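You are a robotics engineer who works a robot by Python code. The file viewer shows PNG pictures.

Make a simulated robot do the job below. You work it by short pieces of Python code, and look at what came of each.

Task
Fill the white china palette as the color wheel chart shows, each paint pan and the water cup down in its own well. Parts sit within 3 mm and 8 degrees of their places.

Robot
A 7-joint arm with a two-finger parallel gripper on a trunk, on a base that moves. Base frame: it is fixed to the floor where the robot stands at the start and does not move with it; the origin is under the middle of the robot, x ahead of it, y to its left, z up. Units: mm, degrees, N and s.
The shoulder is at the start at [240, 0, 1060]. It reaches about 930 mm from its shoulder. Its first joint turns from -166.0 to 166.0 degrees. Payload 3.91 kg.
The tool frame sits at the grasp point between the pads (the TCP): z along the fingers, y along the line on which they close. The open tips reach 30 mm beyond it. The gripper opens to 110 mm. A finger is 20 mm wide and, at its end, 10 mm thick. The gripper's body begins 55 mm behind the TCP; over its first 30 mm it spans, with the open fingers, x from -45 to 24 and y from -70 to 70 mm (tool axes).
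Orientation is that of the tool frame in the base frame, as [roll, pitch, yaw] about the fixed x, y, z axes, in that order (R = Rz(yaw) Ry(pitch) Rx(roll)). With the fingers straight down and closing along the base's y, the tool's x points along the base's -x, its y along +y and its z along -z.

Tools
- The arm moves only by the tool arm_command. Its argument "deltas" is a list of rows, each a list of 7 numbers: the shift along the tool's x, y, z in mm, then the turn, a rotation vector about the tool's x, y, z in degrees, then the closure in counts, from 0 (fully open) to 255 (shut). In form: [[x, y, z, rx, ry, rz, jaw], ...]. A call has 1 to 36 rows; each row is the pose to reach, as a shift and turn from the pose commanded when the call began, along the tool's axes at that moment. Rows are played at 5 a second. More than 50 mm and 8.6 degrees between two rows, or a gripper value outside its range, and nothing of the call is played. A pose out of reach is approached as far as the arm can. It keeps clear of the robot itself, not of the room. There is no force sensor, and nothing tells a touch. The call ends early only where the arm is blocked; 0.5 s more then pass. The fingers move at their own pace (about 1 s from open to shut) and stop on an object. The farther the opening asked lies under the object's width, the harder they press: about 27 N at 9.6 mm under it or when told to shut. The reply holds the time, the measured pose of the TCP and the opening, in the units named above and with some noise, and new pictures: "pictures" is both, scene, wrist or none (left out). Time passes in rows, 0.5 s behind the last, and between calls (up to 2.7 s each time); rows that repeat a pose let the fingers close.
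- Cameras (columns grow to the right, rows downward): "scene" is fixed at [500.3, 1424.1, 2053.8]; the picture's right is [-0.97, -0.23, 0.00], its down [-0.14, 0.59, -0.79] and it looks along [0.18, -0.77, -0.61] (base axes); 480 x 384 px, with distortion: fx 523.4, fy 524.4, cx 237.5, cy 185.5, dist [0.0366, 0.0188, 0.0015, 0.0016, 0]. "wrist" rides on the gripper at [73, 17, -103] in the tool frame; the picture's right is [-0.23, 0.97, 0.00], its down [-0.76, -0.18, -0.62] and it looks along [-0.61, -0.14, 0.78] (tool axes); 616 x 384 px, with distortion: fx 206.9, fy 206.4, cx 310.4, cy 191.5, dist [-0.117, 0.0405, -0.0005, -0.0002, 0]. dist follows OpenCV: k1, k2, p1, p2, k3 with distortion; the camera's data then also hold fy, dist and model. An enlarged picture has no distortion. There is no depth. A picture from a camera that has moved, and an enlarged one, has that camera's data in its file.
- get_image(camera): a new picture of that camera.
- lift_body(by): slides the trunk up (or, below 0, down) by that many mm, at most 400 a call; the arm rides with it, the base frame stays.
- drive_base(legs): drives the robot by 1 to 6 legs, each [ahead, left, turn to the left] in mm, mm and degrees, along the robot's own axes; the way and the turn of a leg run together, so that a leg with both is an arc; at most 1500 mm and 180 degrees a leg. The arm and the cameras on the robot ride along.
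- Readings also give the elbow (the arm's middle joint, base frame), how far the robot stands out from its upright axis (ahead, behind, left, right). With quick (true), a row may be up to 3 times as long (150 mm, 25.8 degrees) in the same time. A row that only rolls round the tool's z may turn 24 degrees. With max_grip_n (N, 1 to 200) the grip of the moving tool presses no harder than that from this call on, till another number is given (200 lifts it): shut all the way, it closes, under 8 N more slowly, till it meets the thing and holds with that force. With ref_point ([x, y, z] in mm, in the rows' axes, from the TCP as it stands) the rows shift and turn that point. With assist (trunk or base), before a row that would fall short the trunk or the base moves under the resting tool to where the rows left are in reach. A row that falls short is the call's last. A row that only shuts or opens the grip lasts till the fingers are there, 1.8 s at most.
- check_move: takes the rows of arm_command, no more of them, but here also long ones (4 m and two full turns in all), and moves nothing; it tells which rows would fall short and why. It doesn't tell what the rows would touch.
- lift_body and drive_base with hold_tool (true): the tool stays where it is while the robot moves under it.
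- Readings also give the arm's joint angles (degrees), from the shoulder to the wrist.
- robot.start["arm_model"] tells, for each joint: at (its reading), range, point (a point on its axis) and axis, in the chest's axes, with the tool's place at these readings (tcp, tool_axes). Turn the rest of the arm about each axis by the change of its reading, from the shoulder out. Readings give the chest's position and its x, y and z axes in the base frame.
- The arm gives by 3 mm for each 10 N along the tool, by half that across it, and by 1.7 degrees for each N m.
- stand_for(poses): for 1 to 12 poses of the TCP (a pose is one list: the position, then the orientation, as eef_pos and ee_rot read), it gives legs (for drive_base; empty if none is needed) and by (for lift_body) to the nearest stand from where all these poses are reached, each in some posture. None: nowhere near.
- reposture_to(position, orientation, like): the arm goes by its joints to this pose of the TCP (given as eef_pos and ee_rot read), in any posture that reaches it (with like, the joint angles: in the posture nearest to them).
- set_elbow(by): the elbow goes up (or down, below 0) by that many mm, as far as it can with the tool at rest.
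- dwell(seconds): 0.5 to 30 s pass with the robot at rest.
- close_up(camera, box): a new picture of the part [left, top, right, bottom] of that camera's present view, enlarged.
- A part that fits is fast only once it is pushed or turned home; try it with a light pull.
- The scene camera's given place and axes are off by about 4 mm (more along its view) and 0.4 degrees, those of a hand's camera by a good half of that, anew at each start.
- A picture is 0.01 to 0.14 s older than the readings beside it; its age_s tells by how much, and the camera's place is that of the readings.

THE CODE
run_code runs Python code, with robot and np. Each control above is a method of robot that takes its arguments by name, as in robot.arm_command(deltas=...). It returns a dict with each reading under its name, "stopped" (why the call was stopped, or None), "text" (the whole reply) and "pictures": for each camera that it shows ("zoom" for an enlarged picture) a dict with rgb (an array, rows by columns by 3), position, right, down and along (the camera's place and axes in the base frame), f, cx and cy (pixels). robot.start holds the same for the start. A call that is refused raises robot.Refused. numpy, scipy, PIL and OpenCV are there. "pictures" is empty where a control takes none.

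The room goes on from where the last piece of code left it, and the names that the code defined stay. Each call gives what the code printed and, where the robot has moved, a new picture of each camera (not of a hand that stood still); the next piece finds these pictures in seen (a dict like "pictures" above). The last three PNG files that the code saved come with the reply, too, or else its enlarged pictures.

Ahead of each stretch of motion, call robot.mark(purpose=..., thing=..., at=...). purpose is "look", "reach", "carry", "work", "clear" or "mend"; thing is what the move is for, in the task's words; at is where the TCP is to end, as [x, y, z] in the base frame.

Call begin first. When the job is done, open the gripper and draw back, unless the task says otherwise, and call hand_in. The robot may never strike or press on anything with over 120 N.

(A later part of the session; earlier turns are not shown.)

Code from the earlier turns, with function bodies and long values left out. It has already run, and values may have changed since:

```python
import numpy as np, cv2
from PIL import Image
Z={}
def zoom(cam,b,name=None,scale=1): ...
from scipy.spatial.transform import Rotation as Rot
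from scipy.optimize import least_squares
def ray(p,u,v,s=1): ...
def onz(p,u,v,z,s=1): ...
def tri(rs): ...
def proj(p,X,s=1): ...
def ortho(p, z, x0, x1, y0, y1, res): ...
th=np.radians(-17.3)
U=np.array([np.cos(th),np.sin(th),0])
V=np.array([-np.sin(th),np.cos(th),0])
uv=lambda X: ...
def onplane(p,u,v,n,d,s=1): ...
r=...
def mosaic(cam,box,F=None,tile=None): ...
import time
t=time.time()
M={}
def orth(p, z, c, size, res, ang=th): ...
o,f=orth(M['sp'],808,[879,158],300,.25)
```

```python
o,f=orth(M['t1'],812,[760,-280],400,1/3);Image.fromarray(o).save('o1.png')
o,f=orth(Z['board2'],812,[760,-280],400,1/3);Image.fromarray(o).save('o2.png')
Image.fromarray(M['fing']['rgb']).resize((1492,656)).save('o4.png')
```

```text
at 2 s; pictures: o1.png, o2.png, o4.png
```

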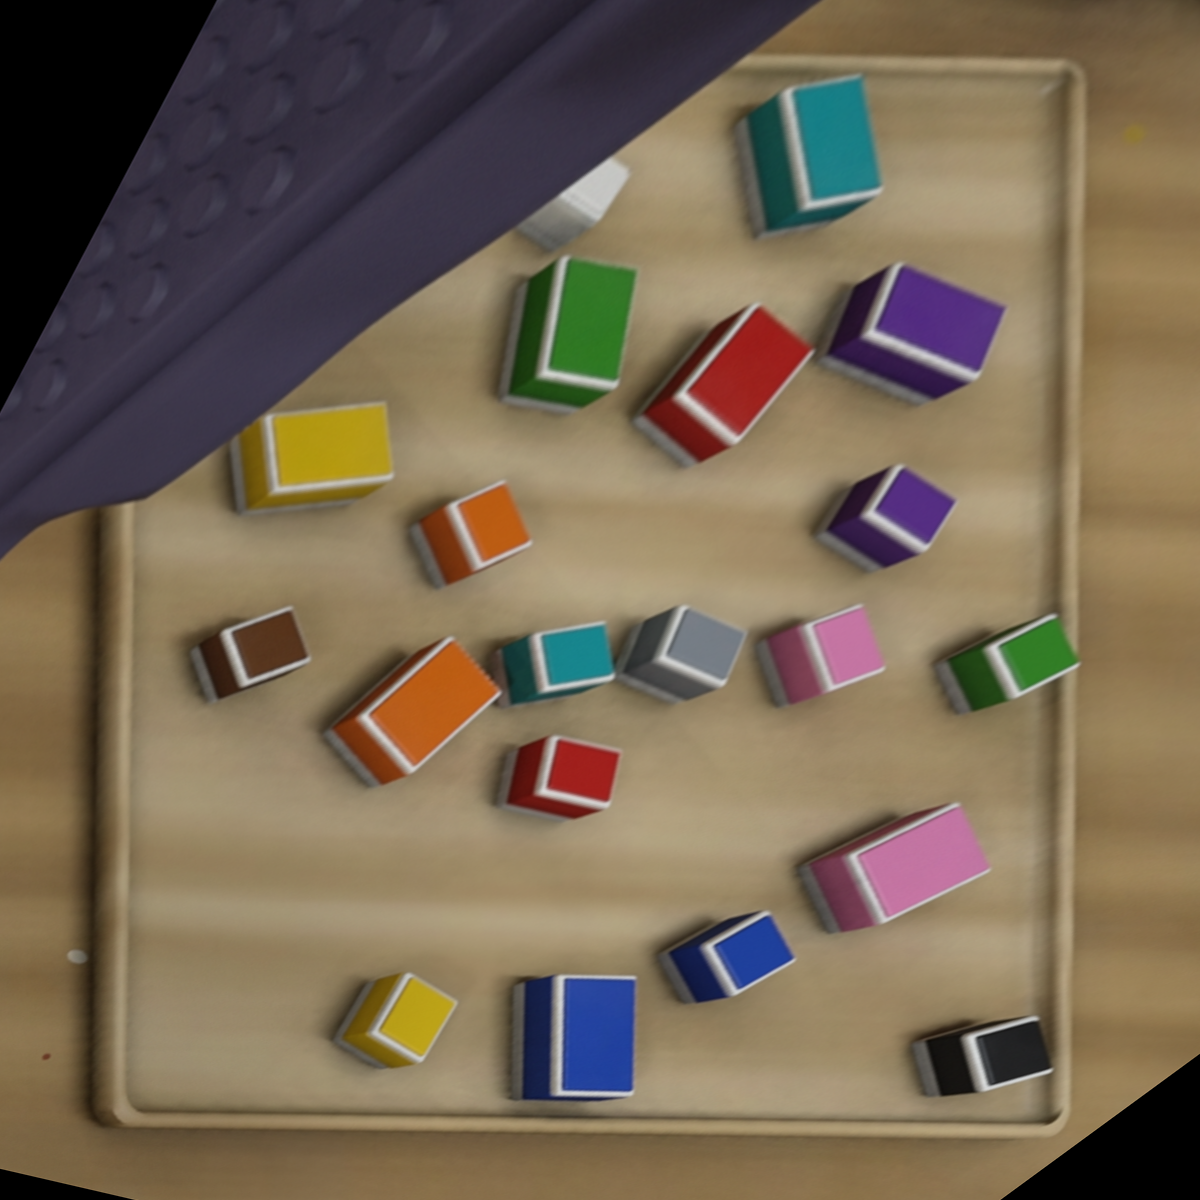

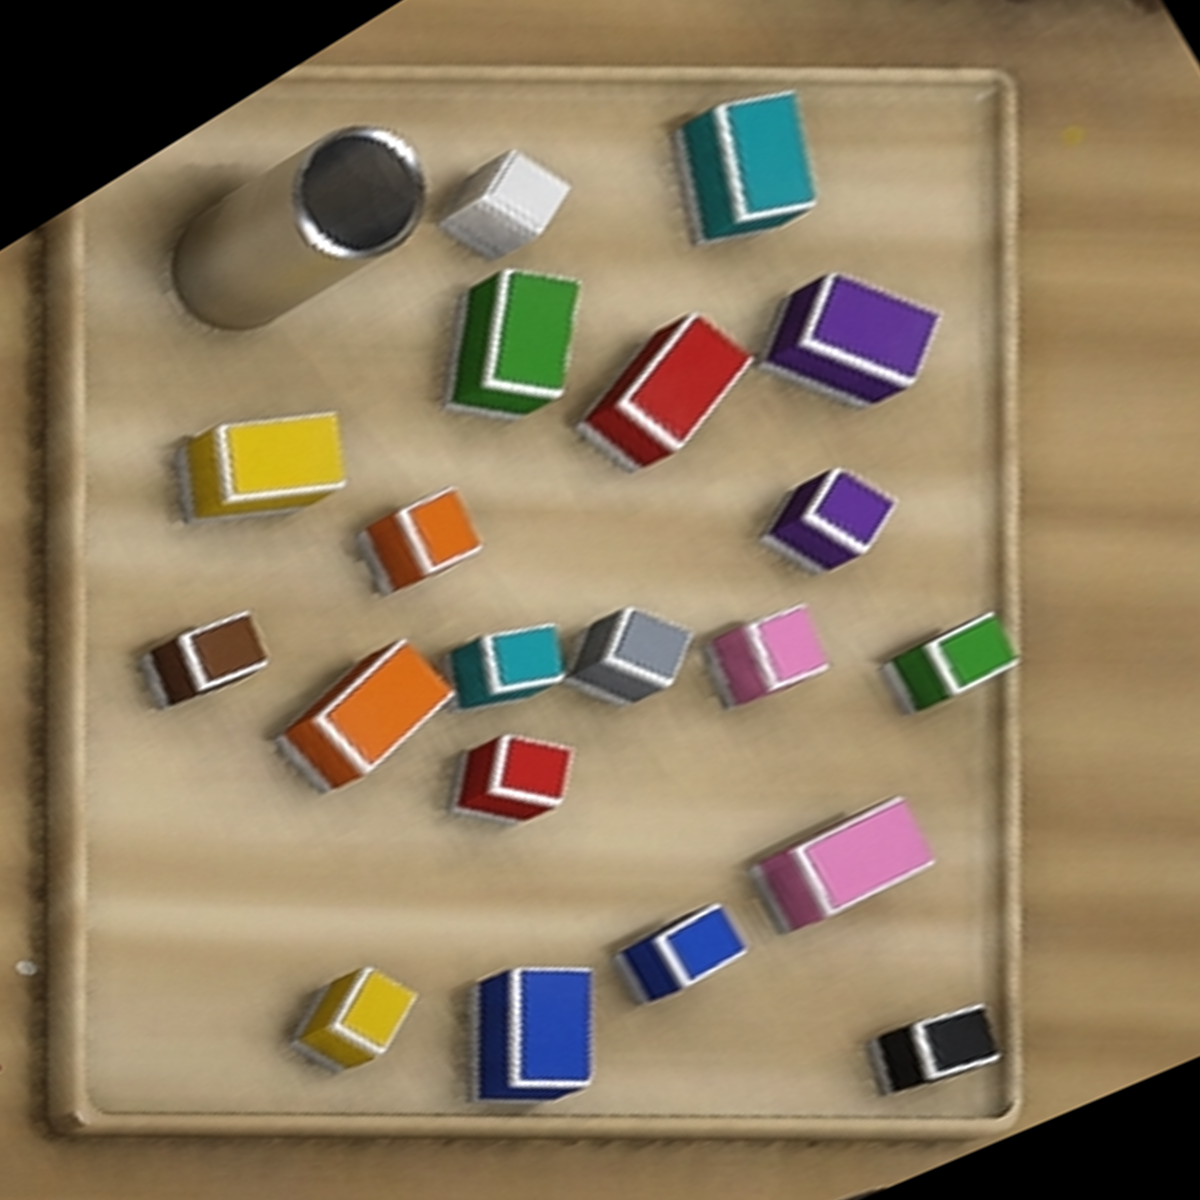

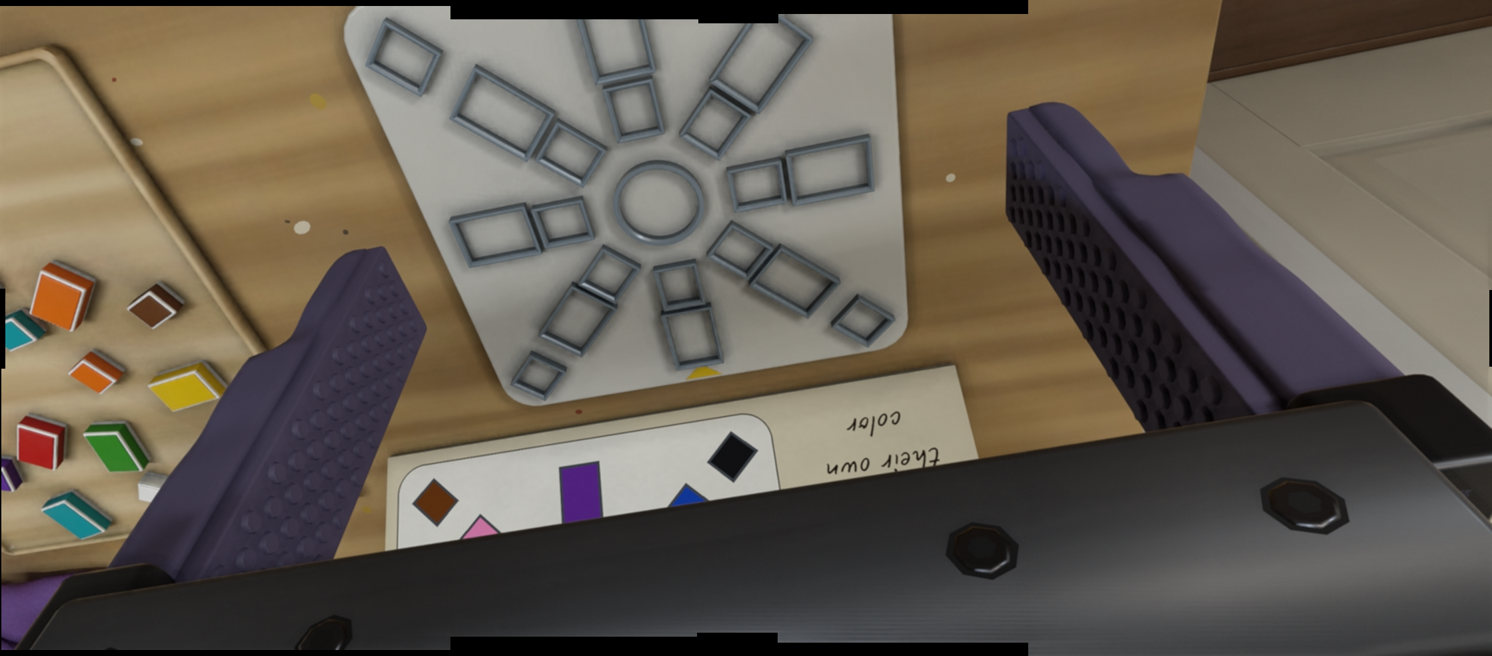

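```python
from scipy import ndimage as ndi
def rect_fit(pts,c,a):
    # pts Nx2 contour; fit centre, angle, L, W
    def res(q):
        R=np.array([[np.cos(q[2]),np.sin(q[2])],[-np.sin(q[2]),np.cos(q[2])]]);d=np.abs((pts-q[:2])@R.T)-q[3:5]/2
        return d.max(1)
    (cx,cy),(w,h),an=cv2.minAreaRect(pts.astype(np.float32));an=np.radians(an)
    if w<h:w,h,an=h,w,an+np.pi/2
    s=least_squares(res,[cx,cy,an,w,h],loss='soft_l1',f_scale=.1)
    q=s.x;q[2]=(q[2]+np.pi/2)%np.pi-np.pi/2
    return q,float(np.sqrt(np.mean(s.fun**2)))
def fit_top(p,z,c,res=.15,show=False,white=False):
    o,f=orth(p,z,c,64,res);g=cv2.GaussianBlur(o.astype(np.float32),(0,0),1.0)
    n=o.shape[0]//2;k=int(3/res)
    col=np.median(g[n-k:n+k,n-k:n+k].reshape(-1,3),0)
    wh=np.percentile(g.min(2),98.5)
    ch=np.argmin(col)
    d=g[...,ch]-col[ch]
    m=(d<.42*(wh-col[ch]))&(np.linalg.norm(g-col,axis=2)<.55*np.linalg.norm(wh-col)+5)
    m=ndi.binary_opening(m,iterations=3)
    lab,_=ndi.label(m);m=ndi.binary_fill_holes(lab==lab[n,n])
    cs,_=cv2.findContours(m.astype(np.uint8),cv2.RETR_EXTERNAL,cv2.CHAIN_APPROX_NONE);cc=max(cs,key=len)[:,0]
    q,e=rect_fit(f(cc[:,0],cc[:,1]),c,0)
    if show:
        o=o.copy();o[cc[:,1],cc[:,0]]=(255,0,255);return q,e,o
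    return q,e
seed1=dict(tealB=(830,143),purpleB=(935,320),redB=(745,375),greenB=(590,322),yellowB=(330,446),orangeB=(430,703),pinkB=(920,862),blueB=(596,1035),
 orangeS=(492,525),purpleS=(910,508),brownS=(268,647),tealS=(574,657),greyS=(705,646),pinkS=(848,648),greenS=(1034,657),redS=(581,772),blueS=(750,953),yellowS=(416,1017),blackS=(1010,1053))
seed2=dict(tealB=(767,155),purpleB=(872,328),redB=(686,382),greenB=(535,332),yellowB=(283,457),orangeB=(385,705),pinkB=(867,857),blueB=(553,1026),
 orangeS=(443,530),purpleS=(851,511),brownS=(227,651),tealS=(524,658),greyS=(652,647),pinkS=(792,647),greenS=(974,653),redS=(535,770),blueS=(703,945),yellowS=(376,1009),blackS=(958,1042))
_,f=orth(M['t1'],812,[760,-280],400,1/3)
P1={};P2={}
for n in seed1:
    q,e=fit_top(M['t1'],812,f(*seed1[n]));q2,e2=fit_top(Z['board2'],812,f(*seed2[n]))
    P1[n]=q;P2[n]=q2
    print(n,q[:2],round(np.degrees(q[2]),1),q[3:],round(e,2),'|',q2[:2],round(np.degrees(q2[2]),1),q2[3:],round(e2,2))
# fingertips in tool frame
CT=np.array([73.05,17,-103.]);CR=np.array([[-.2264,.974,0],[-.7623,-.1768,-.6225],[-.6063,-.1414,.7826]])
CR=Rot.from_matrix(CR).as_matrix()
pt=dict(M['fing']);pt.update(position=CT,right=CR[0],down=CR[1],along=CR[2])
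for a in [(384,247),(426,328),(1007,113),(1006,216)]: print(onz(pt,*a,30,1492/2239))
```

```text
tealB [ 883.24 -401.15] -7.2 [36.76 22.99] 0.1 | [ 885.09 -378.61] -6.3 [35.87 22.57] 0.14
purpleB [ 816.03 -416.32] 50.0 [37.32 23.32] 0.09 | [ 819.85 -394.58] 50.9 [36.52 22.7 ] 0.12
redB [ 818.71 -356.59] 85.3 [46.37 27.31] 4.59 | [ 821.74 -337.53] 80.2 [45.91 29.67] 4.98
greenB [ 848.12 -300.19] -17.4 [59.03 56.03] 5.73 | [ 847.5  -287.11] -16.3 [55.85 54.27] 7.82
yellowB [ 835.74 -210.18] 78.7 [37.25 22.4 ] 0.09 | [ 837.37 -194.54] 79.1 [36.97 21.69] 0.28
orangeB [ 745.73 -221.26] -65.5 [46.56 22.64] 2.62 | [ 749.53 -205.72] -64.9 [43.32 22.04] 2.23
pinkB [ 644.45 -357.29] -81.3 [38.61 22.42] 0.09 | [ 652.24 -340.78] -81.0 [37.27 21.67] 0.32
blueB [ 621.66 -236.46] -18.6 [37.01 23.28] 0.06 | [ 628.84 -223.73] -18.0 [36.06 22.97] 0.12
orangeS [ 795.15 -254.38] 6.4 [20.33 17.29] 0.14 | [ 798.37 -237.91] 6.9 [19.84 16.91] 0.18
purpleS [ 758.89 -389.81] 39.7 [20.81 17.02] 0.09 | [ 764.19 -370.02] 40.5 [20.36 16.62] 0.13
brownS [ 778.55 -170.79] -87.4 [21.16 16.46] 0.08 | [ 781.5  -157.37] -86.6 [21.48 16.12] 0.12
tealS [ 744.67 -267.76] 82.4 [21.92 16.39] 0.23 | [ 749.16 -252.02] 82.9 [21.91 16.04] 0.26
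greyS [ 735.52 -309.19] 49.2 [21.33 17.02] 0.08 | [ 729.33 -290.16] 74.3 [59.95 18.01] 5.52
pinkS [ 720.8  -354.78] 2.7 [20.87 17.96] 0.1 | [ 726.71 -337.  ] 3.3 [19.96 17.45] 0.34
greenS [ 693.01 -414.31] 15.6 [33.72 70.57] 7.86 | [ 698.99 -414.32] -17.1 [62.7  20.56] 6.91
redS [ 707.33 -257.84] 59.8 [21.07 16.52] 0.07 | [ 712.79 -242.85] 61.1 [20.44 16.28] 0.11
blueS [ 632.73 -294.05] -78.0 [21.02 16.65] 0.07 | [ 640.34 -279.69] -77.5 [20.59 16.07] 0.1
yellowS [ 645.52 -180.34] -48.5 [20.41 16.57] 0.07 | [ 652.01 -168.71] -47.7 [19.8  15.77] 0.26
blackS [ 574.87 -368.74] 88.5 [25.09 16.66] 0.93 | [ 583.76 -353.92] -5.4 [16.84 25.8 ] 2.53
[  7.93 -55.39  30.  ]
[-11.58 -55.57  30.  ]
[ 8.27 58.72 30.  ]
[-11.85  58.89  30.  ]
at 2 s; pictures: none, as the robot has not moved
```

```python
def samp(p,X,ch=None,key='g'):
    if key not in p: p[key]=cv2.GaussianBlur(p['rgb'].astype(np.float32),(0,0),.8)
    sh=X.shape[:-1];q=proj(p,X.reshape(-1,3))
    g=p[key]
    if ch is None: return np.stack([ndi.map_coordinates(g[...,i],[q[:,1],q[:,0]],order=1,cval=np.nan) for i in range(3)],-1).reshape(*sh,3)
    return ndi.map_coordinates(g[...,ch],[q[:,1],q[:,0]],order=1,cval=np.nan).reshape(sh)
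def rect_pts(L,W,step=1.,mar=1.5):
    P=[];N=[]
    for s in(1,-1):
        for t in np.arange(-L/2+mar,L/2-mar+.01,step):P.append((t,s*W/2));N.append((0,s))
        for t in np.arange(-W/2+mar,W/2-mar+.01,step):P.append((s*L/2,t));N.append((s,0))
    return np.array(P),np.array(N,float)
R2=lambda a:np.array([[np.cos(a),-np.sin(a)],[np.sin(a),np.cos(a)]])
def w3(P,z): return np.concatenate([P,np.full(P.shape[:-1]+(1,),z)],-1)
INN={'B':(37.,23.),'S':(21.,17.)}
def fit_pan(p,n,z,c,a,rng=2.5,arng=6,ch=None,sign=1):
    L,W=INN[n[-1]];P,N=rect_pts(L,W,2.)
    if ch is None:
        col=np.nanmedian(samp(p,w3(np.array(c[:2])+np.random.RandomState(0).uniform(-3,3,(30,2)),z)),0);ch=int(np.argmin(col))
    best=(-1e9,)
    g=np.arange(-rng,rng+.01,.5);G=np.stack(np.meshgrid(g,g),-1).reshape(-1,1,2)
    for aa in a+np.radians(np.arange(-arng,arng+.1,1.5)):
        R=R2(aa);A=c[:2]+G+(P+.7*N)@R.T;B=c[:2]+G+(P-.9*N)@R.T
        s=np.nanmean(np.clip(sign*(samp(p,w3(A,z),ch)-samp(p,w3(B,z),ch)),-60,60),1);i=np.nanargmax(s)
        if s[i]>best[0]:best=(s[i],c[:2]+G[i,0],aa)
    q=np.r_[best[1],best[2],L,W]
    for it in range(3):
        P,N=rect_pts(q[3],q[4],.7);R=R2(q[2]);Pw=q[:2]+P@R.T;Nw=N@R.T
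        ts=np.arange(-1.2,1.21,.05)*(1 if it==0 else .7)
        v=samp(p,w3(Pw[:,None]+ts[None,:,None]*Nw[:,None],z),ch)
        d=sign*ndi.gaussian_filter1d(v,3,axis=1,order=1,mode='nearest');ok=np.isfinite(d).all(1);d[~ok]=0
        dm=d.max(1);w=np.clip(d-.6*dm[:,None],0,None);tt=(w*ts).sum(1)/np.maximum(w.sum(1),1e-9)
        ok&=dm>.3*np.median(dm)
        E=(Pw+tt[:,None]*Nw)[ok];Nn=N[ok]
        fr=lambda q:(((E-q[:2])@R2(q[2]))*Nn).sum(1)-np.abs(Nn)@q[3:5]/2
        s=least_squares(lambda q:np.r_[fr(q),.02*(q[3:5]-[L,W])],q,loss='soft_l1',f_scale=.08);q=s.x
    return q,float(np.median(np.abs(fr(q)))),best[0]
def corners(q,z): return w3(q[:2]+(np.array([[1,1],[-1,1],[-1,-1],[1,-1]])*q[3:5]/2)@R2(q[2]).T,z)
a0=dict(redB=-59,greenB=-26,greenS=-81,blackS=-92,orangeB=-65.5,greyS=49)
for n in seed1:
    a=np.radians(a0[n]) if n in a0 else P1[n][2]
    q,e,s=fit_pan(M['t1'],n,812,f(*seed1[n]),a);q2,e2,s2=fit_pan(Z['board2'],n,812,f(*seed2[n]),a)
    P1[n]=q;P2[n]=q2
    print(n,q[:2],round(np.degrees(q[2]),1),q[3:],round(e,2),int(s),'|',q2[:2],round(np.degrees(q2[2]),1),q2[3:],round(e2,2),int(s2))
o,_=orth(M['p1'],808,[879,158]+(-62*U[:2]-0*V[:2]),(100,150),.125);Image.fromarray(o).save('o1.png')
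o,_=orth(M['sp'],808,[879,158]+(-62*U[:2]-0*V[:2]),(100,150),.125);Image.fromarray(o).save('o2.png')
```

```text
tealB [ 883.05 -400.97] -7.0 [37.   23.35] 0.02 56 | [ 885.02 -378.52] -5.9 [35.95 22.77] 0.06 53
purpleB [ 815.89 -416.13] 50.2 [37.48 23.44] 0.02 55 | [ 819.76 -394.55] 51.1 [36.41 22.64] 0.03 54
redB [ 818.22 -350.08] -57.1 [37.72 22.87] 0.01 55 | [ 821.6  -330.35] -56.4 [36.6  21.99] 0.06 53
greenB [ 849.84 -305.18] -27.5 [37.3  23.02] 0.04 50 | [ 851.9  -286.33] -26.6 [36.11 22.55] 0.05 46
yellowB [ 835.57 -209.73] 79.0 [37.17 22.66] 0.02 56 | [ 837.25 -194.04] 79.5 [36.54 21.72] 0.04 46
orangeB [ 743.51 -216.36] -65.5 [37.   23.06] 0.02 54 | [ 748.09 -202.61] -64.9 [37.   22.11] 0.06 49
pinkB [ 644.57 -356.2 ] -81.4 [37.   23.32] 0.02 47 | [ 652.51 -340.38] -81.0 [37.   22.31] 0.11 22
blueB [ 621.69 -236.31] -18.4 [37.37 23.52] 0.02 60 | [ 628.88 -223.57] -17.7 [36.17 22.82] 0.05 56
orangeS [ 795.04 -253.82] 6.7 [20.81 17.29] 0.02 54 | [ 798.27 -237.56] 7.4 [20.16 16.96] 0.07 51
purpleS [ 758.76 -389.59] 39.9 [21.09 17.36] 0.01 57 | [ 764.09 -369.92] 40.6 [20.36 16.75] 0.04 56
brownS [ 778.49 -170.35] -87.2 [21.05 16.84] 0.02 56 | [ 781.44 -156.97] -86.0 [20.96 16.2 ] 0.07 53
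tealS [ 744.71 -267.04] 82.4 [21.24 16.85] 0.01 54 | [ 749.26 -251.2 ] 83.2 [20.57 16.23] 0.06 50
greyS [ 735.5  -308.96] 49.4 [21.25 17.44] 0.03 42 | [ 740.92 -291.97] 50.5 [20.03 16.91] 0.05 31
pinkS [ 720.71 -354.45] 2.7 [21.24 17.96] 0.02 37 | [ 726.78 -336.66] 3.2 [20.42 17.09] 0.09 25
greenS [ 699.23 -413.75] -80.7 [21.   16.91] 0.02 52 | [ 706.25 -395.36] -79.5 [21.1  15.94] 0.04 49
redS [ 707.27 -257.58] 60.0 [21.09 16.67] 0.02 60 | [ 712.71 -242.55] 61.1 [20.23 16.16] 0.04 55
blueS [ 632.69 -293.89] -77.9 [21.57 17.03] 0.01 60 | [ 640.27 -279.52] -77.3 [20.69 16.31] 0.04 56
yellowS [ 645.43 -180.09] -48.3 [20.93 16.97] 0.01 60 | [ 651.78 -168.23] -47.5 [19.83 15.85] 0.04 44
blackS [ 574.89 -366.26] -91.6 [21.   16.97] 0.01 53 | [ 584.28 -351.01] -91.0 [20.44 16.21] 0.06 52
at 2 s; pictures: o1.png, o2.png
```

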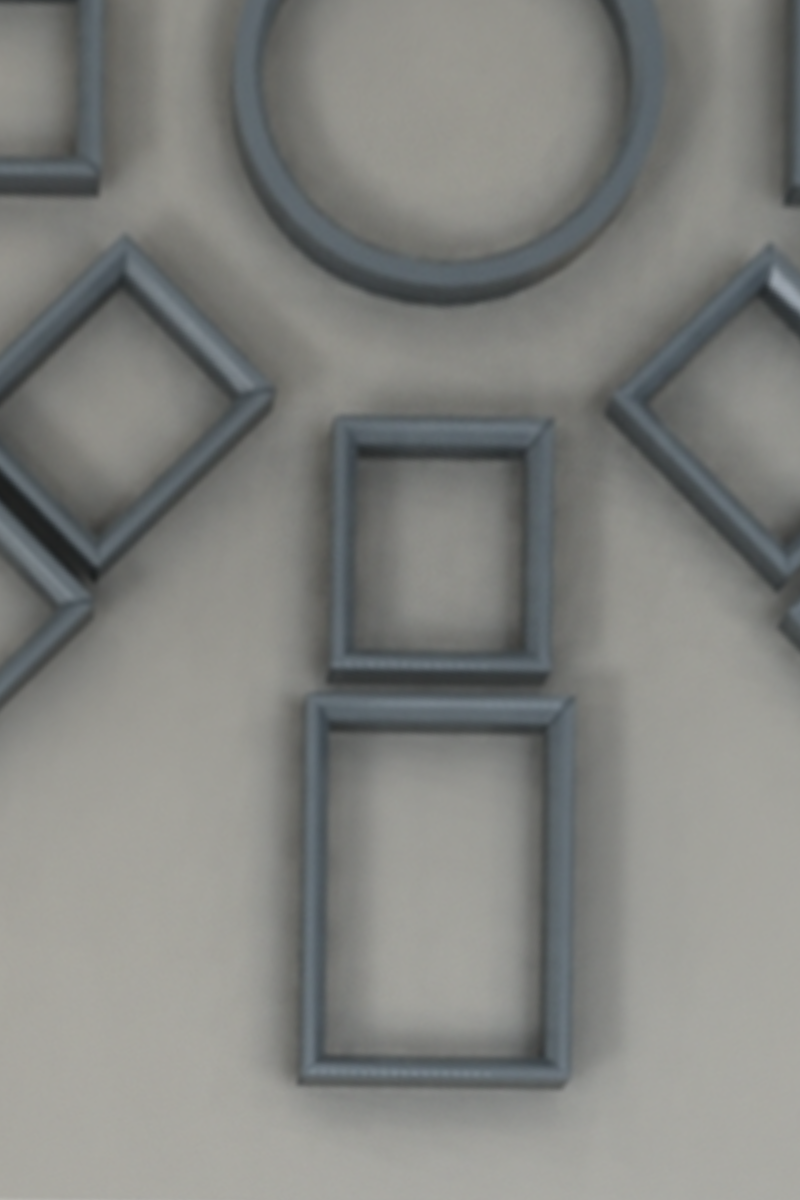

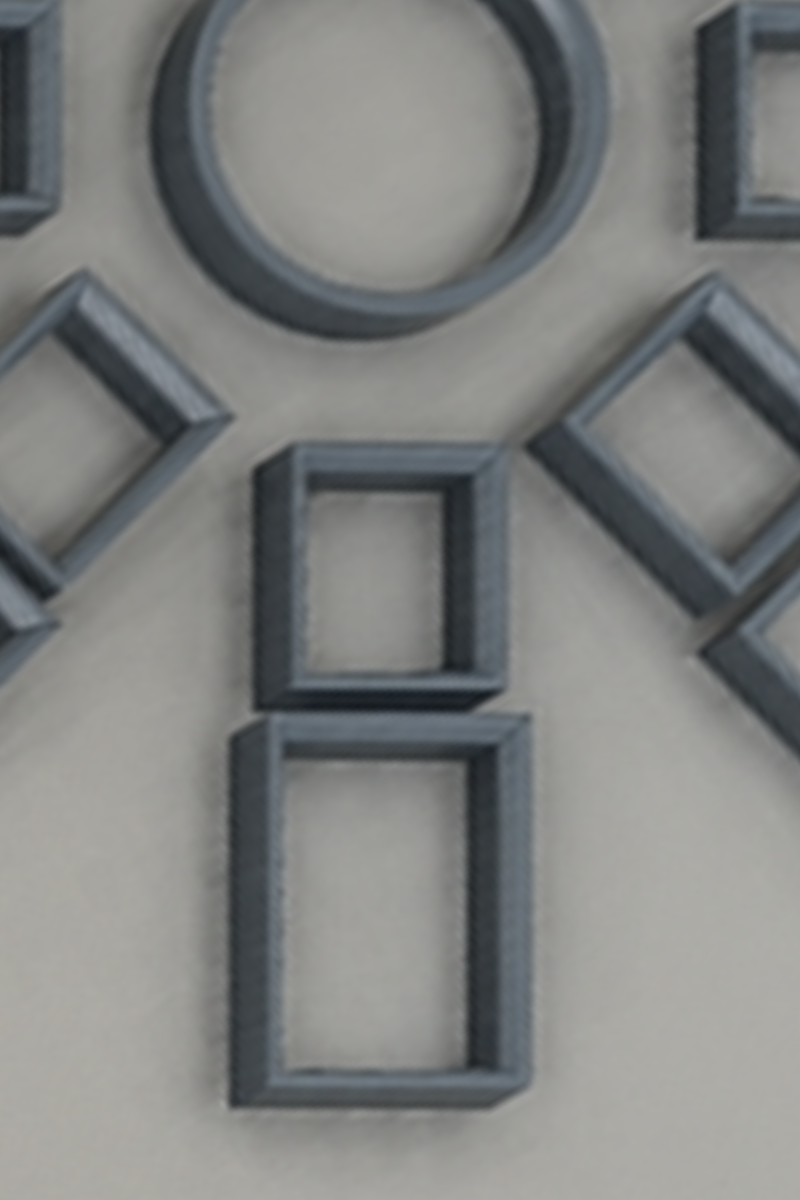

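```python
def Rdown(a):
    # a: direction (rad) in which the hand faces (tool -x); camera sits on the opposite side
    return Rot.from_euler('xyz',[np.pi,0,np.pi+a]).as_matrix()
wrap=lambda a,per=2*np.pi:(a+per/2)%per-per/2
cnt=lambda w:float(np.clip(round(255*(1-w/110)),0,255))
S={'p':np.array(r0) if False else np.array([752.7,241.1,1139.2]),'a':np.radians(-17.2),'jaw':0.}
LOG=[]
def rows_for(path):
    R0=Rdown(S['a']);rows=[]
    for p,a,j in path:
        rows.append([*(R0.T@(np.array(p)-S['p'])),*np.degrees(Rot.from_matrix(R0.T@Rdown(a)).as_rotvec()),j])
    return [[round(float(x),3) for x in r] for r in rows]
def go(path,pictures=None,**kw):
    if pictures: kw['pictures']=pictures
    r=robot.arm_command(deltas=rows_for(path),**kw)
    S['p'],S['a'],S['jaw']=np.array(path[-1][0],float),path[-1][1],path[-1][2]
    Rm=Rot.from_euler('xyz',r['ee_rot'],degrees=True).as_matrix()
    er=np.degrees(Rot.from_matrix(Rm@Rdown(S['a']).T).as_rotvec())
    S['r']=r;S['Rm']=Rm;S['pm']=np.array(r['eef_pos'])
    LOG.append(dict(p=S['p'].copy(),a=S['a'],r={k:v for k,v in r.items() if k!='pictures'}))
    print('t',r['time'],'n',len(path),'pos',S['pm'],'err',S['pm']-S['p'],'rot',er,'open',r['opening'],'J',r['joint angles'],'elb',r['elbow'][2],'ch',r['chest position'][2],'STOP '+str(r['stopped']) if r['stopped'] else '')
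    if r['stopped']: print(r['text']);raise RuntimeError('stopped')
    return r
def bez(C,t):
    C=[np.array(c,float) for c in C];t=np.asarray(t)[:,None]
    from math import comb
    n=len(C)-1
    return sum(comb(n,i)*t**i*(1-t)**(n-i)*c for i,c in enumerate(C))
def curve(C,a0,a1,jaw,vmax=46,wmax=8.2,acc=16,turn=(0.,1.),v0=0,v1=0):
    # rows along a Bezier curve with smooth speed; the turn is spread over the way
    t=np.linspace(0,1,600);P=bez(C,t);s=np.r_[0,np.cumsum(np.linalg.norm(np.diff(P,axis=0),axis=1))]
    x=np.clip((s/max(s[-1],1e-6)-turn[0])/(turn[1]-turn[0]),0,1);A=a0+(a1-a0)*(.5*x+.5*x*x*(3-2*x))
    ds=np.maximum(np.diff(s),1e-6);da=np.abs(np.degrees(np.diff(A)))
    v=np.minimum(vmax,wmax*ds/np.maximum(da,1e-9));v=np.r_[v,v[-1]]
    v[0]=min(v[0],max(v0,1.5));v[-1]=min(v[-1],max(v1,1.5))
    for i in range(1,len(v)):v[i]=min(v[i],np.sqrt(v[i-1]**2+2*acc*ds[i-1]))
    for i in range(len(v)-2,-1,-1):v[i]=min(v[i],np.sqrt(v[i+1]**2+2*acc*ds[i]))
    T=np.r_[0,np.cumsum(2*ds/(v[1:]+v[:-1]))];n=max(1,int(np.ceil(T[-1])))
    tt=np.interp(np.arange(1,n+1)/n*T[-1],T,t)
    return [(p,float(np.interp(u,t,A)),jaw) for p,u in zip(bez(C,tt),tt)]
aB=P1['blueB'][2]
mid=np.array([640,-170,985.])
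path=curve([S['p'],[700,50,1110],[655,-110,1050],mid],S['a'],aB,cnt(40))
print(len(path),np.array([p for p,_,_ in path]))
print(robot.check_move(deltas=rows_for(path+[([622,-236,835],aB,cnt(40))]))['text'])
```

```text
13 [[ 750.32  232.45 1137.85]
 [ 743.94  209.34 1134.02]
 [ 733.62  172.04 1127.06]
 [ 721.9   129.72 1117.96]
 [ 710.25   87.68 1107.54]
 [ 698.7    46.   1095.68]
 [ 687.29    4.77 1082.2 ]
 [ 676.08  -35.84 1066.83]
 [ 665.17  -75.58 1049.16]
 [ 654.73 -113.98 1028.49]
 [ 646.25 -145.74 1006.95]
 [ 641.58 -163.76  991.39]
 [ 640.   -170.    985.  ]]
every row is in reach
at 2 s; pictures: scene, wrist
```

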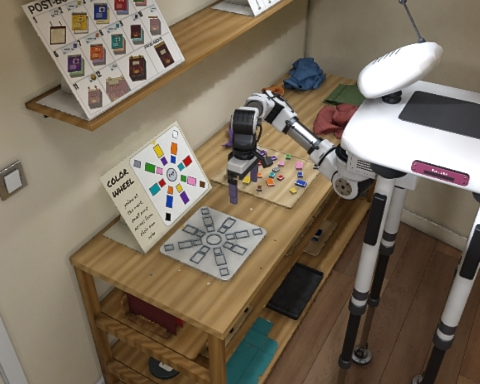

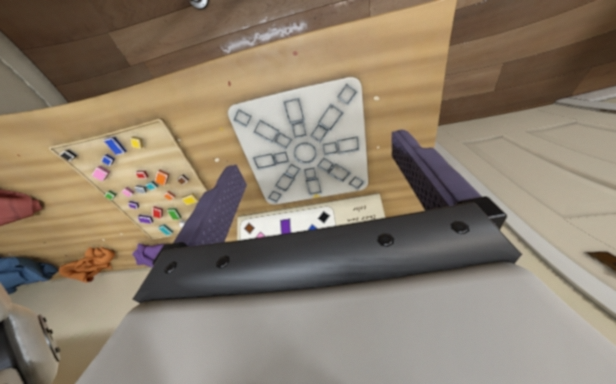

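```python
robot.mark(purpose='reach',thing='big blue paint pan',at=[622,-236,836])
path=curve([S['p'],[720,30,1110],[650,-180,1070],[630,-222,985]],S['a'],aB,0)
r=go(path)
print(r['text'])
M['t2']=mosaic('wrist',[150,40,470,235])
Image.fromarray(M['t2']['rgb']).resize((M['t2']['rgb'].shape[1]*2//3,M['t2']['rgb'].shape[0]*2//3)).save('o1.png')
```

```text
t 5.3 n 14 pos [ 628.8 -222.7  986.6] err [-1.2 -0.7  1.6] rot [-0.06  0.13  0.41] open 110.1 J [105.8, 99.3, -70.5, 132.9, -69.7, 97.6, -149.1] elb 1130.1 ch 1061.2 
time: 5.3
eef_pos: [628.8, -222.7, 986.6]
ee_rot: [-179.9, -0.1, 162.0]
opening: 110.1
joint angles: [105.8, 99.3, -70.5, 132.9, -69.7, 97.6, -149.1]
elbow: [273.8, -269.1, 1130.1]
joints allow a turn about the tool's z of: [70.0, -20.0]
trunk travel left (down, up): [-575.0, 107.0]
robot x, y, heading: [211.6, 115.8, -17.1]
stands out: [550.0, 340.0, 340.0, 422.0]
chest position: [344.5, 72.5, 1061.2]
chest axes: [[0.9551, -0.2962, 0.0], [0.2962, 0.9551, 0.0], [0.0, 0.0, 1.0]]
at 5 s; pictures: scene, wrist, o1.png
```

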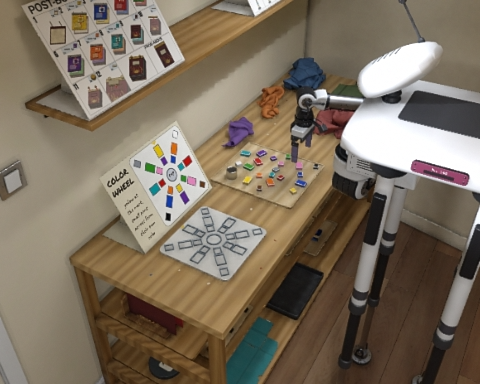

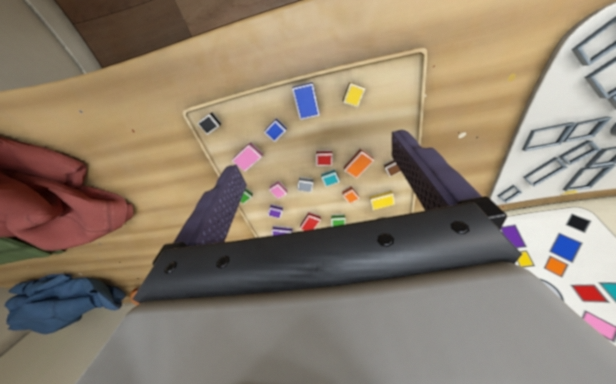

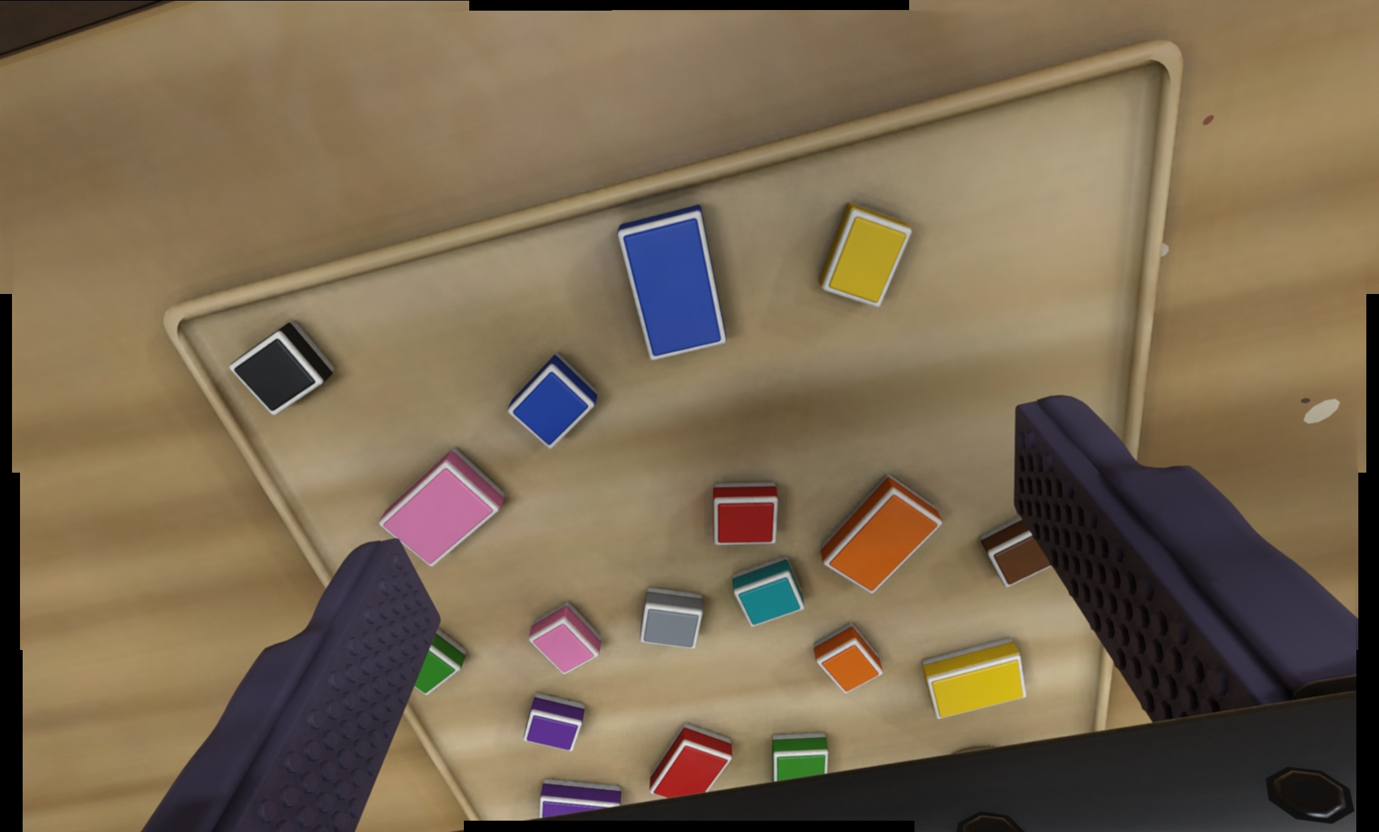

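```python
VIEWS={};OBS_P=[];OBS_W=[];OBS_F=[]
def camR(p): return Rot.from_matrix(np.array([p['right'],p['down'],p['along']]).T).as_matrix()
def addview(vid,p,kind='w'):
    VIEWS[vid]=dict(R=camR(p),t=np.array(p['position'],float),kind=kind,d=np.zeros(6))
    if kind=='w' and 'Rm' in S: VIEWS[vid].update(pm=S['pm'].copy(),Rm=S['Rm'].copy(),pc=S['p'].copy(),ac=S['a'])
G=dict(he=np.zeros(6),pal=np.array([879+1.3-1.8,158-6.1,np.radians(-17.9),802.5]),rad=np.array([58.5,101,156.]),wd=np.array([1.5,7.5,5.5]),zt=np.array([812.]),dim=np.array([37,23,21,17.]),H=np.array([13.]))
PAN={n:P1[n][:3].copy() for n in P1}
def pose(vid,g=None,d=None):
    g=g or G;v=VIEWS[vid];d=v['d'] if d is None else d
    if v['kind']=='s': return Rot.from_rotvec(np.radians(d[3:])).as_matrix()@v['R'],v['t']+d[:3]
    # hand-eye error in tool axes; per-view noise about the TCP
    Rt=v['R']@CR;tcp=v['t']-Rt@CT
    Rt=Rot.from_rotvec(np.radians(d[3:])).as_matrix()@Rt;tcp=tcp+d[:3]
    return Rt@Rot.from_rotvec(np.radians(g['he'][3:])).as_matrix()@CR.T,tcp+Rt@(CT+g['he'][:3])
def cor(p,vid):
    if 'g' not in p: p['g']=cv2.GaussianBlur(p['rgb'].astype(np.float32),(0,0),.8)
    R,t=pose(vid);q=dict(p);q.update(position=t,right=R[:,0],down=R[:,1],along=R[:,2]);return q
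def nrm(q,X):
    X=X-q['position'];z=X@q['along'];return np.stack([X@q['right']/z,X@q['down']/z],-1)
COL=['yellow','orange','red','pink','purple','blue','teal','green']
WELL={}
for k in range(8):
    WELL[COL[k]+'B']=(k,1);WELL[COL[(k+4)%8]+'S']=(k,0)
for k,n in zip((1,3,5,7),('white','brown','black','grey')):WELL[n+'S']=(k,2)
DIM={'B':np.array([40.,26]),'S':np.array([24.,20])}
def well(n,g=None):
    g=g or G
    if n=='cup': return g['pal'][:2].copy(),g['pal'][2]
    k,i=WELL[n];a=g['pal'][2]-k*np.pi/4
    return g['pal'][:2]+g['rad'][i]*np.array([np.cos(a),np.sin(a)]),a
def obs_pan(p,vid,n,rng=2.5,arng=4.5,verbose=True,**kw):
    q=cor(p,vid);z=G['zt'][0]
    r,e,s=fit_pan(q,n,z,PAN[n][:2],PAN[n][2],rng,arng,**kw)
    ok=e<.1 and np.abs(r[3:]/INN[n[-1]]-1).max()<.07
    if verbose:print(' ',vid,n,'d',r[:2]-PAN[n][:2],round(np.degrees(r[2]-PAN[n][2]),1),r[3:],round(e,2),int(s),'' if ok else 'REJ')
    if ok:
        OBS_P[:]=[o for o in OBS_P if (o[0],o[1])!=(vid,n)];OBS_P.append((vid,n,nrm(q,corners(r,z))))
    return r
FILLED=set()
def obs_wells(p,vid,rng=1.5,names=None,draw=None):
    q=cor(p,vid);z0=G['pal'][3];ci,co,h=G['wd'];out=[];pts=[]
    for n in names or WELL:
        c,a=well(n);R=R2(a);D=DIM[n[-1]]
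        for N in [(1,0),(-1,0),(0,1),(0,-1)]:
            N=np.array(N,float);T=np.array([-N[1],N[0]]);Nw=R@N;Tw=R@T
            d=(q['position'][:2]-c)@Nw/(q['position'][2]-z0)
            for typ in ('out','in'):
                if typ=='in' and (d>-.03 or n in FILLED):continue
                if typ=='out' and ((WELL[n][1]==0 and N[0]==1) or (WELL[n][1]==1 and N[0]==-1)):continue
                if typ=='out' and n in FILLED and d<0:continue
                if typ=='out' and abs(d)<.03: continue
                top=typ=='out' and d<0;z=z0+h*top;half=(np.abs(N)@D+(co if typ=='out' else ci))/2;ln=np.abs(T)@D/2-3
                sg=1 if typ=='out' else -1
                for seg in (np.linspace(-ln,-.5,10),np.linspace(.5,ln,10)):
                    Pw=c+half*Nw+seg[:,None]*Tw;ts=np.arange(-rng-.6,rng+.61,.05)
                    X=w3(Pw[:,None]+sg*ts[None,:,None]*Nw,z)
                    if ((X-q['position'])@q['along']).min()<20:continue
                    v=samp(q,X)
                    if not np.isfinite(v).all():continue
                    m=v.mean(0);dd=ndi.gaussian_filter1d(m[:,0],3,order=1,mode='nearest');i=12+np.argmax(dd[12:-12])
                    if i<=12 or i>=len(ts)-13:continue
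                    lo,hi=m[i-12],m[i+12]
                    if not(hi[0]-lo[0]>12 and lo[2]>lo[0]*1.02 and lo[2]<lo[0]*1.7 and lo[1]>lo[0] and abs(hi[0]/hi[2]-1.03)<.13 and v[:,i+12,0].std()<9 and v[:,i-12,0].std()<9):continue
                    w=np.clip(dd-.7*dd[i],0,None)*(np.abs(np.arange(len(ts))-i)<12);t=(w*ts).sum()/w.sum()
                    E=w3(Pw.mean(0)+sg*t*Nw,z);pts.append(E)
                    out.append((vid,n,N,typ=='out',top,nrm(q,E),t*sg))
    OBS_W[:]=[o for o in OBS_W if o[0]!=vid or (names and o[1] not in names)]+out
    if out:print(' ',vid,'well edges',len(out),'rms',round(float(np.std([o[-1] for o in out])),2))
    if draw and pts:
        im=p['rgb'].copy()
        for u in proj(q,np.array(pts)):cv2.circle(im,(int(round(u[0])),int(round(u[1]))),2,(255,0,0),-1)
        Image.fromarray(im).save(draw)
def BA(verbose=True):
    vids=[v for v in VIEWS if any(o[0]==v for o in OBS_P) or any(o[0]==v for o in OBS_W)];pn=sorted({o[1] for o in OBS_P})
    keys=['he','pal','rad','wd','zt','dim'];sz=[len(G[k]) for k in keys];ng=sum(sz)
    x0=np.r_[np.concatenate([G[k] for k in keys]),np.concatenate([VIEWS[v]['d'] for v in vids]),np.concatenate([PAN[n] for n in pn])]
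    vi={v:i for i,v in enumerate(vids)};pi={n:i for i,n in enumerate(pn)}
    Pv=np.repeat([vi[o[0]] for o in OBS_P],4);Pn=np.repeat([pi[o[1]] for o in OBS_P],4);Pu=np.concatenate([o[2] for o in OBS_P]);Pu=np.c_[Pu,np.ones(len(Pu))]
    Ps=np.tile([[1,1],[-1,1],[-1,-1],[1,-1]],(len(OBS_P),1));Pb=np.repeat([o[1][-1]=='B' for o in OBS_P],4)
    Wv=np.array([vi[o[0]] for o in OBS_W]);Wk=np.array([WELL[o[1]] for o in OBS_W]);WN=np.array([o[2] for o in OBS_W]);Wo=np.array([o[3] for o in OBS_W]);Wt=np.array([o[4] for o in OBS_W]);Wu=np.array([[*o[5],1] for o in OBS_W]);WD=np.array([DIM[o[1][-1]]@np.abs(o[2]) for o in OBS_W])
    sc=np.array([VIEWS[v]['kind']=='s' for v in vids]);sig=np.array([[8,8,8,.6,.6,.6] if VIEWS[v]['kind']=='s' else VIEWS[v].get('sig',VSIG) for v in vids])
    VR=np.array([VIEWS[v]['R'] for v in vids]);Vt=np.array([VIEWS[v]['t'] for v in vids]);VRt=VR@CR;Vtcp=Vt-VRt@CT
    def unpack(x):
        g={};i=0
        for k,s in zip(keys,sz):g[k]=x[i:i+s];i+=s
        return g,x[ng:ng+6*len(vids)].reshape(-1,6),x[ng+6*len(vids):].reshape(-1,3)
    def res(x,parts=False):
        g,d,P=unpack(x);dR=Rot.from_rotvec(np.radians(d[:,3:])).as_matrix();Rh=Rot.from_rotvec(np.radians(g['he'][3:])).as_matrix()@CR.T
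        Rt=dR@VRt;R=np.where(sc[:,None,None],dR@VR,Rt@Rh);t=np.where(sc[:,None],Vt+d[:,:3],Vtcp+d[:,:3]+Rt@(CT+g['he'][:3]))
        def bp(v,u,z):
            r=np.einsum('nij,nj->ni',R[v],u);return t[v,:2]+r[:,:2]*((z-t[v,2])/r[:,2])[:,None]
        E=bp(Pv,Pu,g['zt'][0]);L=Ps*np.where(Pb[:,None],g['dim'][:2],g['dim'][2:])/2;c,s=np.cos(P[Pn,2]),np.sin(P[Pn,2])
        rp=(E-P[Pn,:2]-np.c_[c*L[:,0]-s*L[:,1],s*L[:,0]+c*L[:,1]])
        E=bp(Wv,Wu,g['pal'][3]+g['wd'][2]*Wt);a=g['pal'][2]-Wk[:,0]*np.pi/4;c,s=np.cos(a),np.sin(a);E=E-g['pal'][:2]-g['rad'][Wk[:,1]][:,None]*np.c_[c,s]
        rw=(E[:,0]*c+E[:,1]*s)*WN[:,0]+(-E[:,0]*s+E[:,1]*c)*WN[:,1]-(WD+np.where(Wo,g['wd'][1],g['wd'][0]))/2
        rf=[]
        for u,X,sg in OBS_F:
            r=Rh@np.r_[u,1];o=CT+g['he'][:3];rf+=list(((o+r*(X[2]-o[2])/r[2])[:2]-X[:2])/sg)
        if parts:return rp,rw,np.array(rf)
        return np.r_[(rp/np.where(sc[Pv],.6,.2)[:,None]).ravel(),rw/np.where(Wv>=0,np.where(sc[Wv],.4,.2),1),rf,g['he']/[2.3,2.3,2.3,.23,.23,.23],(d/sig).ravel()]
    s=least_squares(res,x0,x_scale='jac',loss='soft_l1',f_scale=2.5,max_nfev=40)
    g,d,P=unpack(s.x);G.update({k:v.copy() for k,v in g.items()})
    for v in vids:VIEWS[v]['d']=d[vi[v]].copy()
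    for n in pn:PAN[n]=P[pi[n]].copy()
    rp,rw,rf=res(s.x,True)
    if verbose:
        sd=np.sqrt(np.diag(np.linalg.pinv(s.jac.T@s.jac)));gs,_,_=unpack(sd)
        print('rms pan',rp.std().round(2),'well',rw.std().round(2),'fing',rf)
        for k in keys:print(' ',k,G[k] if k!='pal' else G[k]*[1,1,57.296,1],'+-',gs[k])
        for v in vids[-6:]:print('  view',v,VIEWS[v]['d'])
VSIG=[.5,.5,.5,.1,.1,.1]
addview('s',M['sp'],'s');addview('v1',M['t1']);VIEWS['v1']={k:VIEWS['v1'][k] for k in('R','t','kind','d')};addview('v2',M['t2'])
print('cam from eef',S['pm']+S['Rm']@CT,M['t2']['position'],np.degrees(Rot.from_matrix(S['Rm']@CR.T@camR(M['t2']).T).as_rotvec()))
for n in P1:
    OBS_P.append(('v1',n,nrm(M['t1'],corners(P1[n],812))));OBS_P.append(('s',n,nrm(Z['board2'],corners(P2[n],812))))
for n in ['blueB','yellowS','blueS','blackS','pinkB','redS','orangeB','tealS','greyS','pinkS','orangeS','yellowB','purpleS']: obs_pan(M['t2'],'v2',n,rng=6)
_,f=orth(M['p1'],808,[879,158],300,.25);G['pal'][:2]=f(625,585);print(G['pal'])
obs_wells(M['p1'],'v1',2,draw='o1.png')
```

```text
cam from eef [ 564.81 -183.84 1089.7 ] [ 565.9 -184.7 1088.2] [0.04 0.11 0.2 ]
  v2 blueB d [2.08 5.27] -0.0 [38.28 23.  ] 0.02 25 
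  v2 yellowS d [0.7  6.78] -0.0 [21.68 17.  ] 0.01 30 
  v2 blueS d [3.28 7.58] 0.0 [21.72 17.47] 0.01 32 
  v2 blackS d [2.04 5.78] -0.1 [21.74 17.42] 0.01 60 
  v2 pinkB d [3.56 5.68] -0.1 [38.61 23.88] 0.01 48 
  v2 redS d [ -70.35 -121.66] 0.5 [20.59 17.59] 0.39 31 REJ
  v2 orangeB d [-0.93  5.92] -0.2 [38.31 23.  ] 0.01 31 
  v2 tealS d [5.09 4.85] 0.1 [21.   17.66] 0.01 32 
  v2 greyS d [3.56 5.14] 0.5 [21.   17.88] 0.04 29 
  v2 pinkS d [5.12 6.51] -0.1 [21.9  17.75] 0.02 39 
  v2 orangeS d [6.95 5.06] -1.3 [21.73 18.34] 0.12 15 REJ
  v2 yellowB d [20.61 76.42] -0.1 [37.   23.85] 0.01 30 
  v2 purpleS d [5.8  5.62] 0.3 [21.58 17.82] 0.01 60 
[880.57 150.84  -0.31 802.5 ]
  v1 well edges 118 rms 0.66
at 5 s; pictures: o1.png
```

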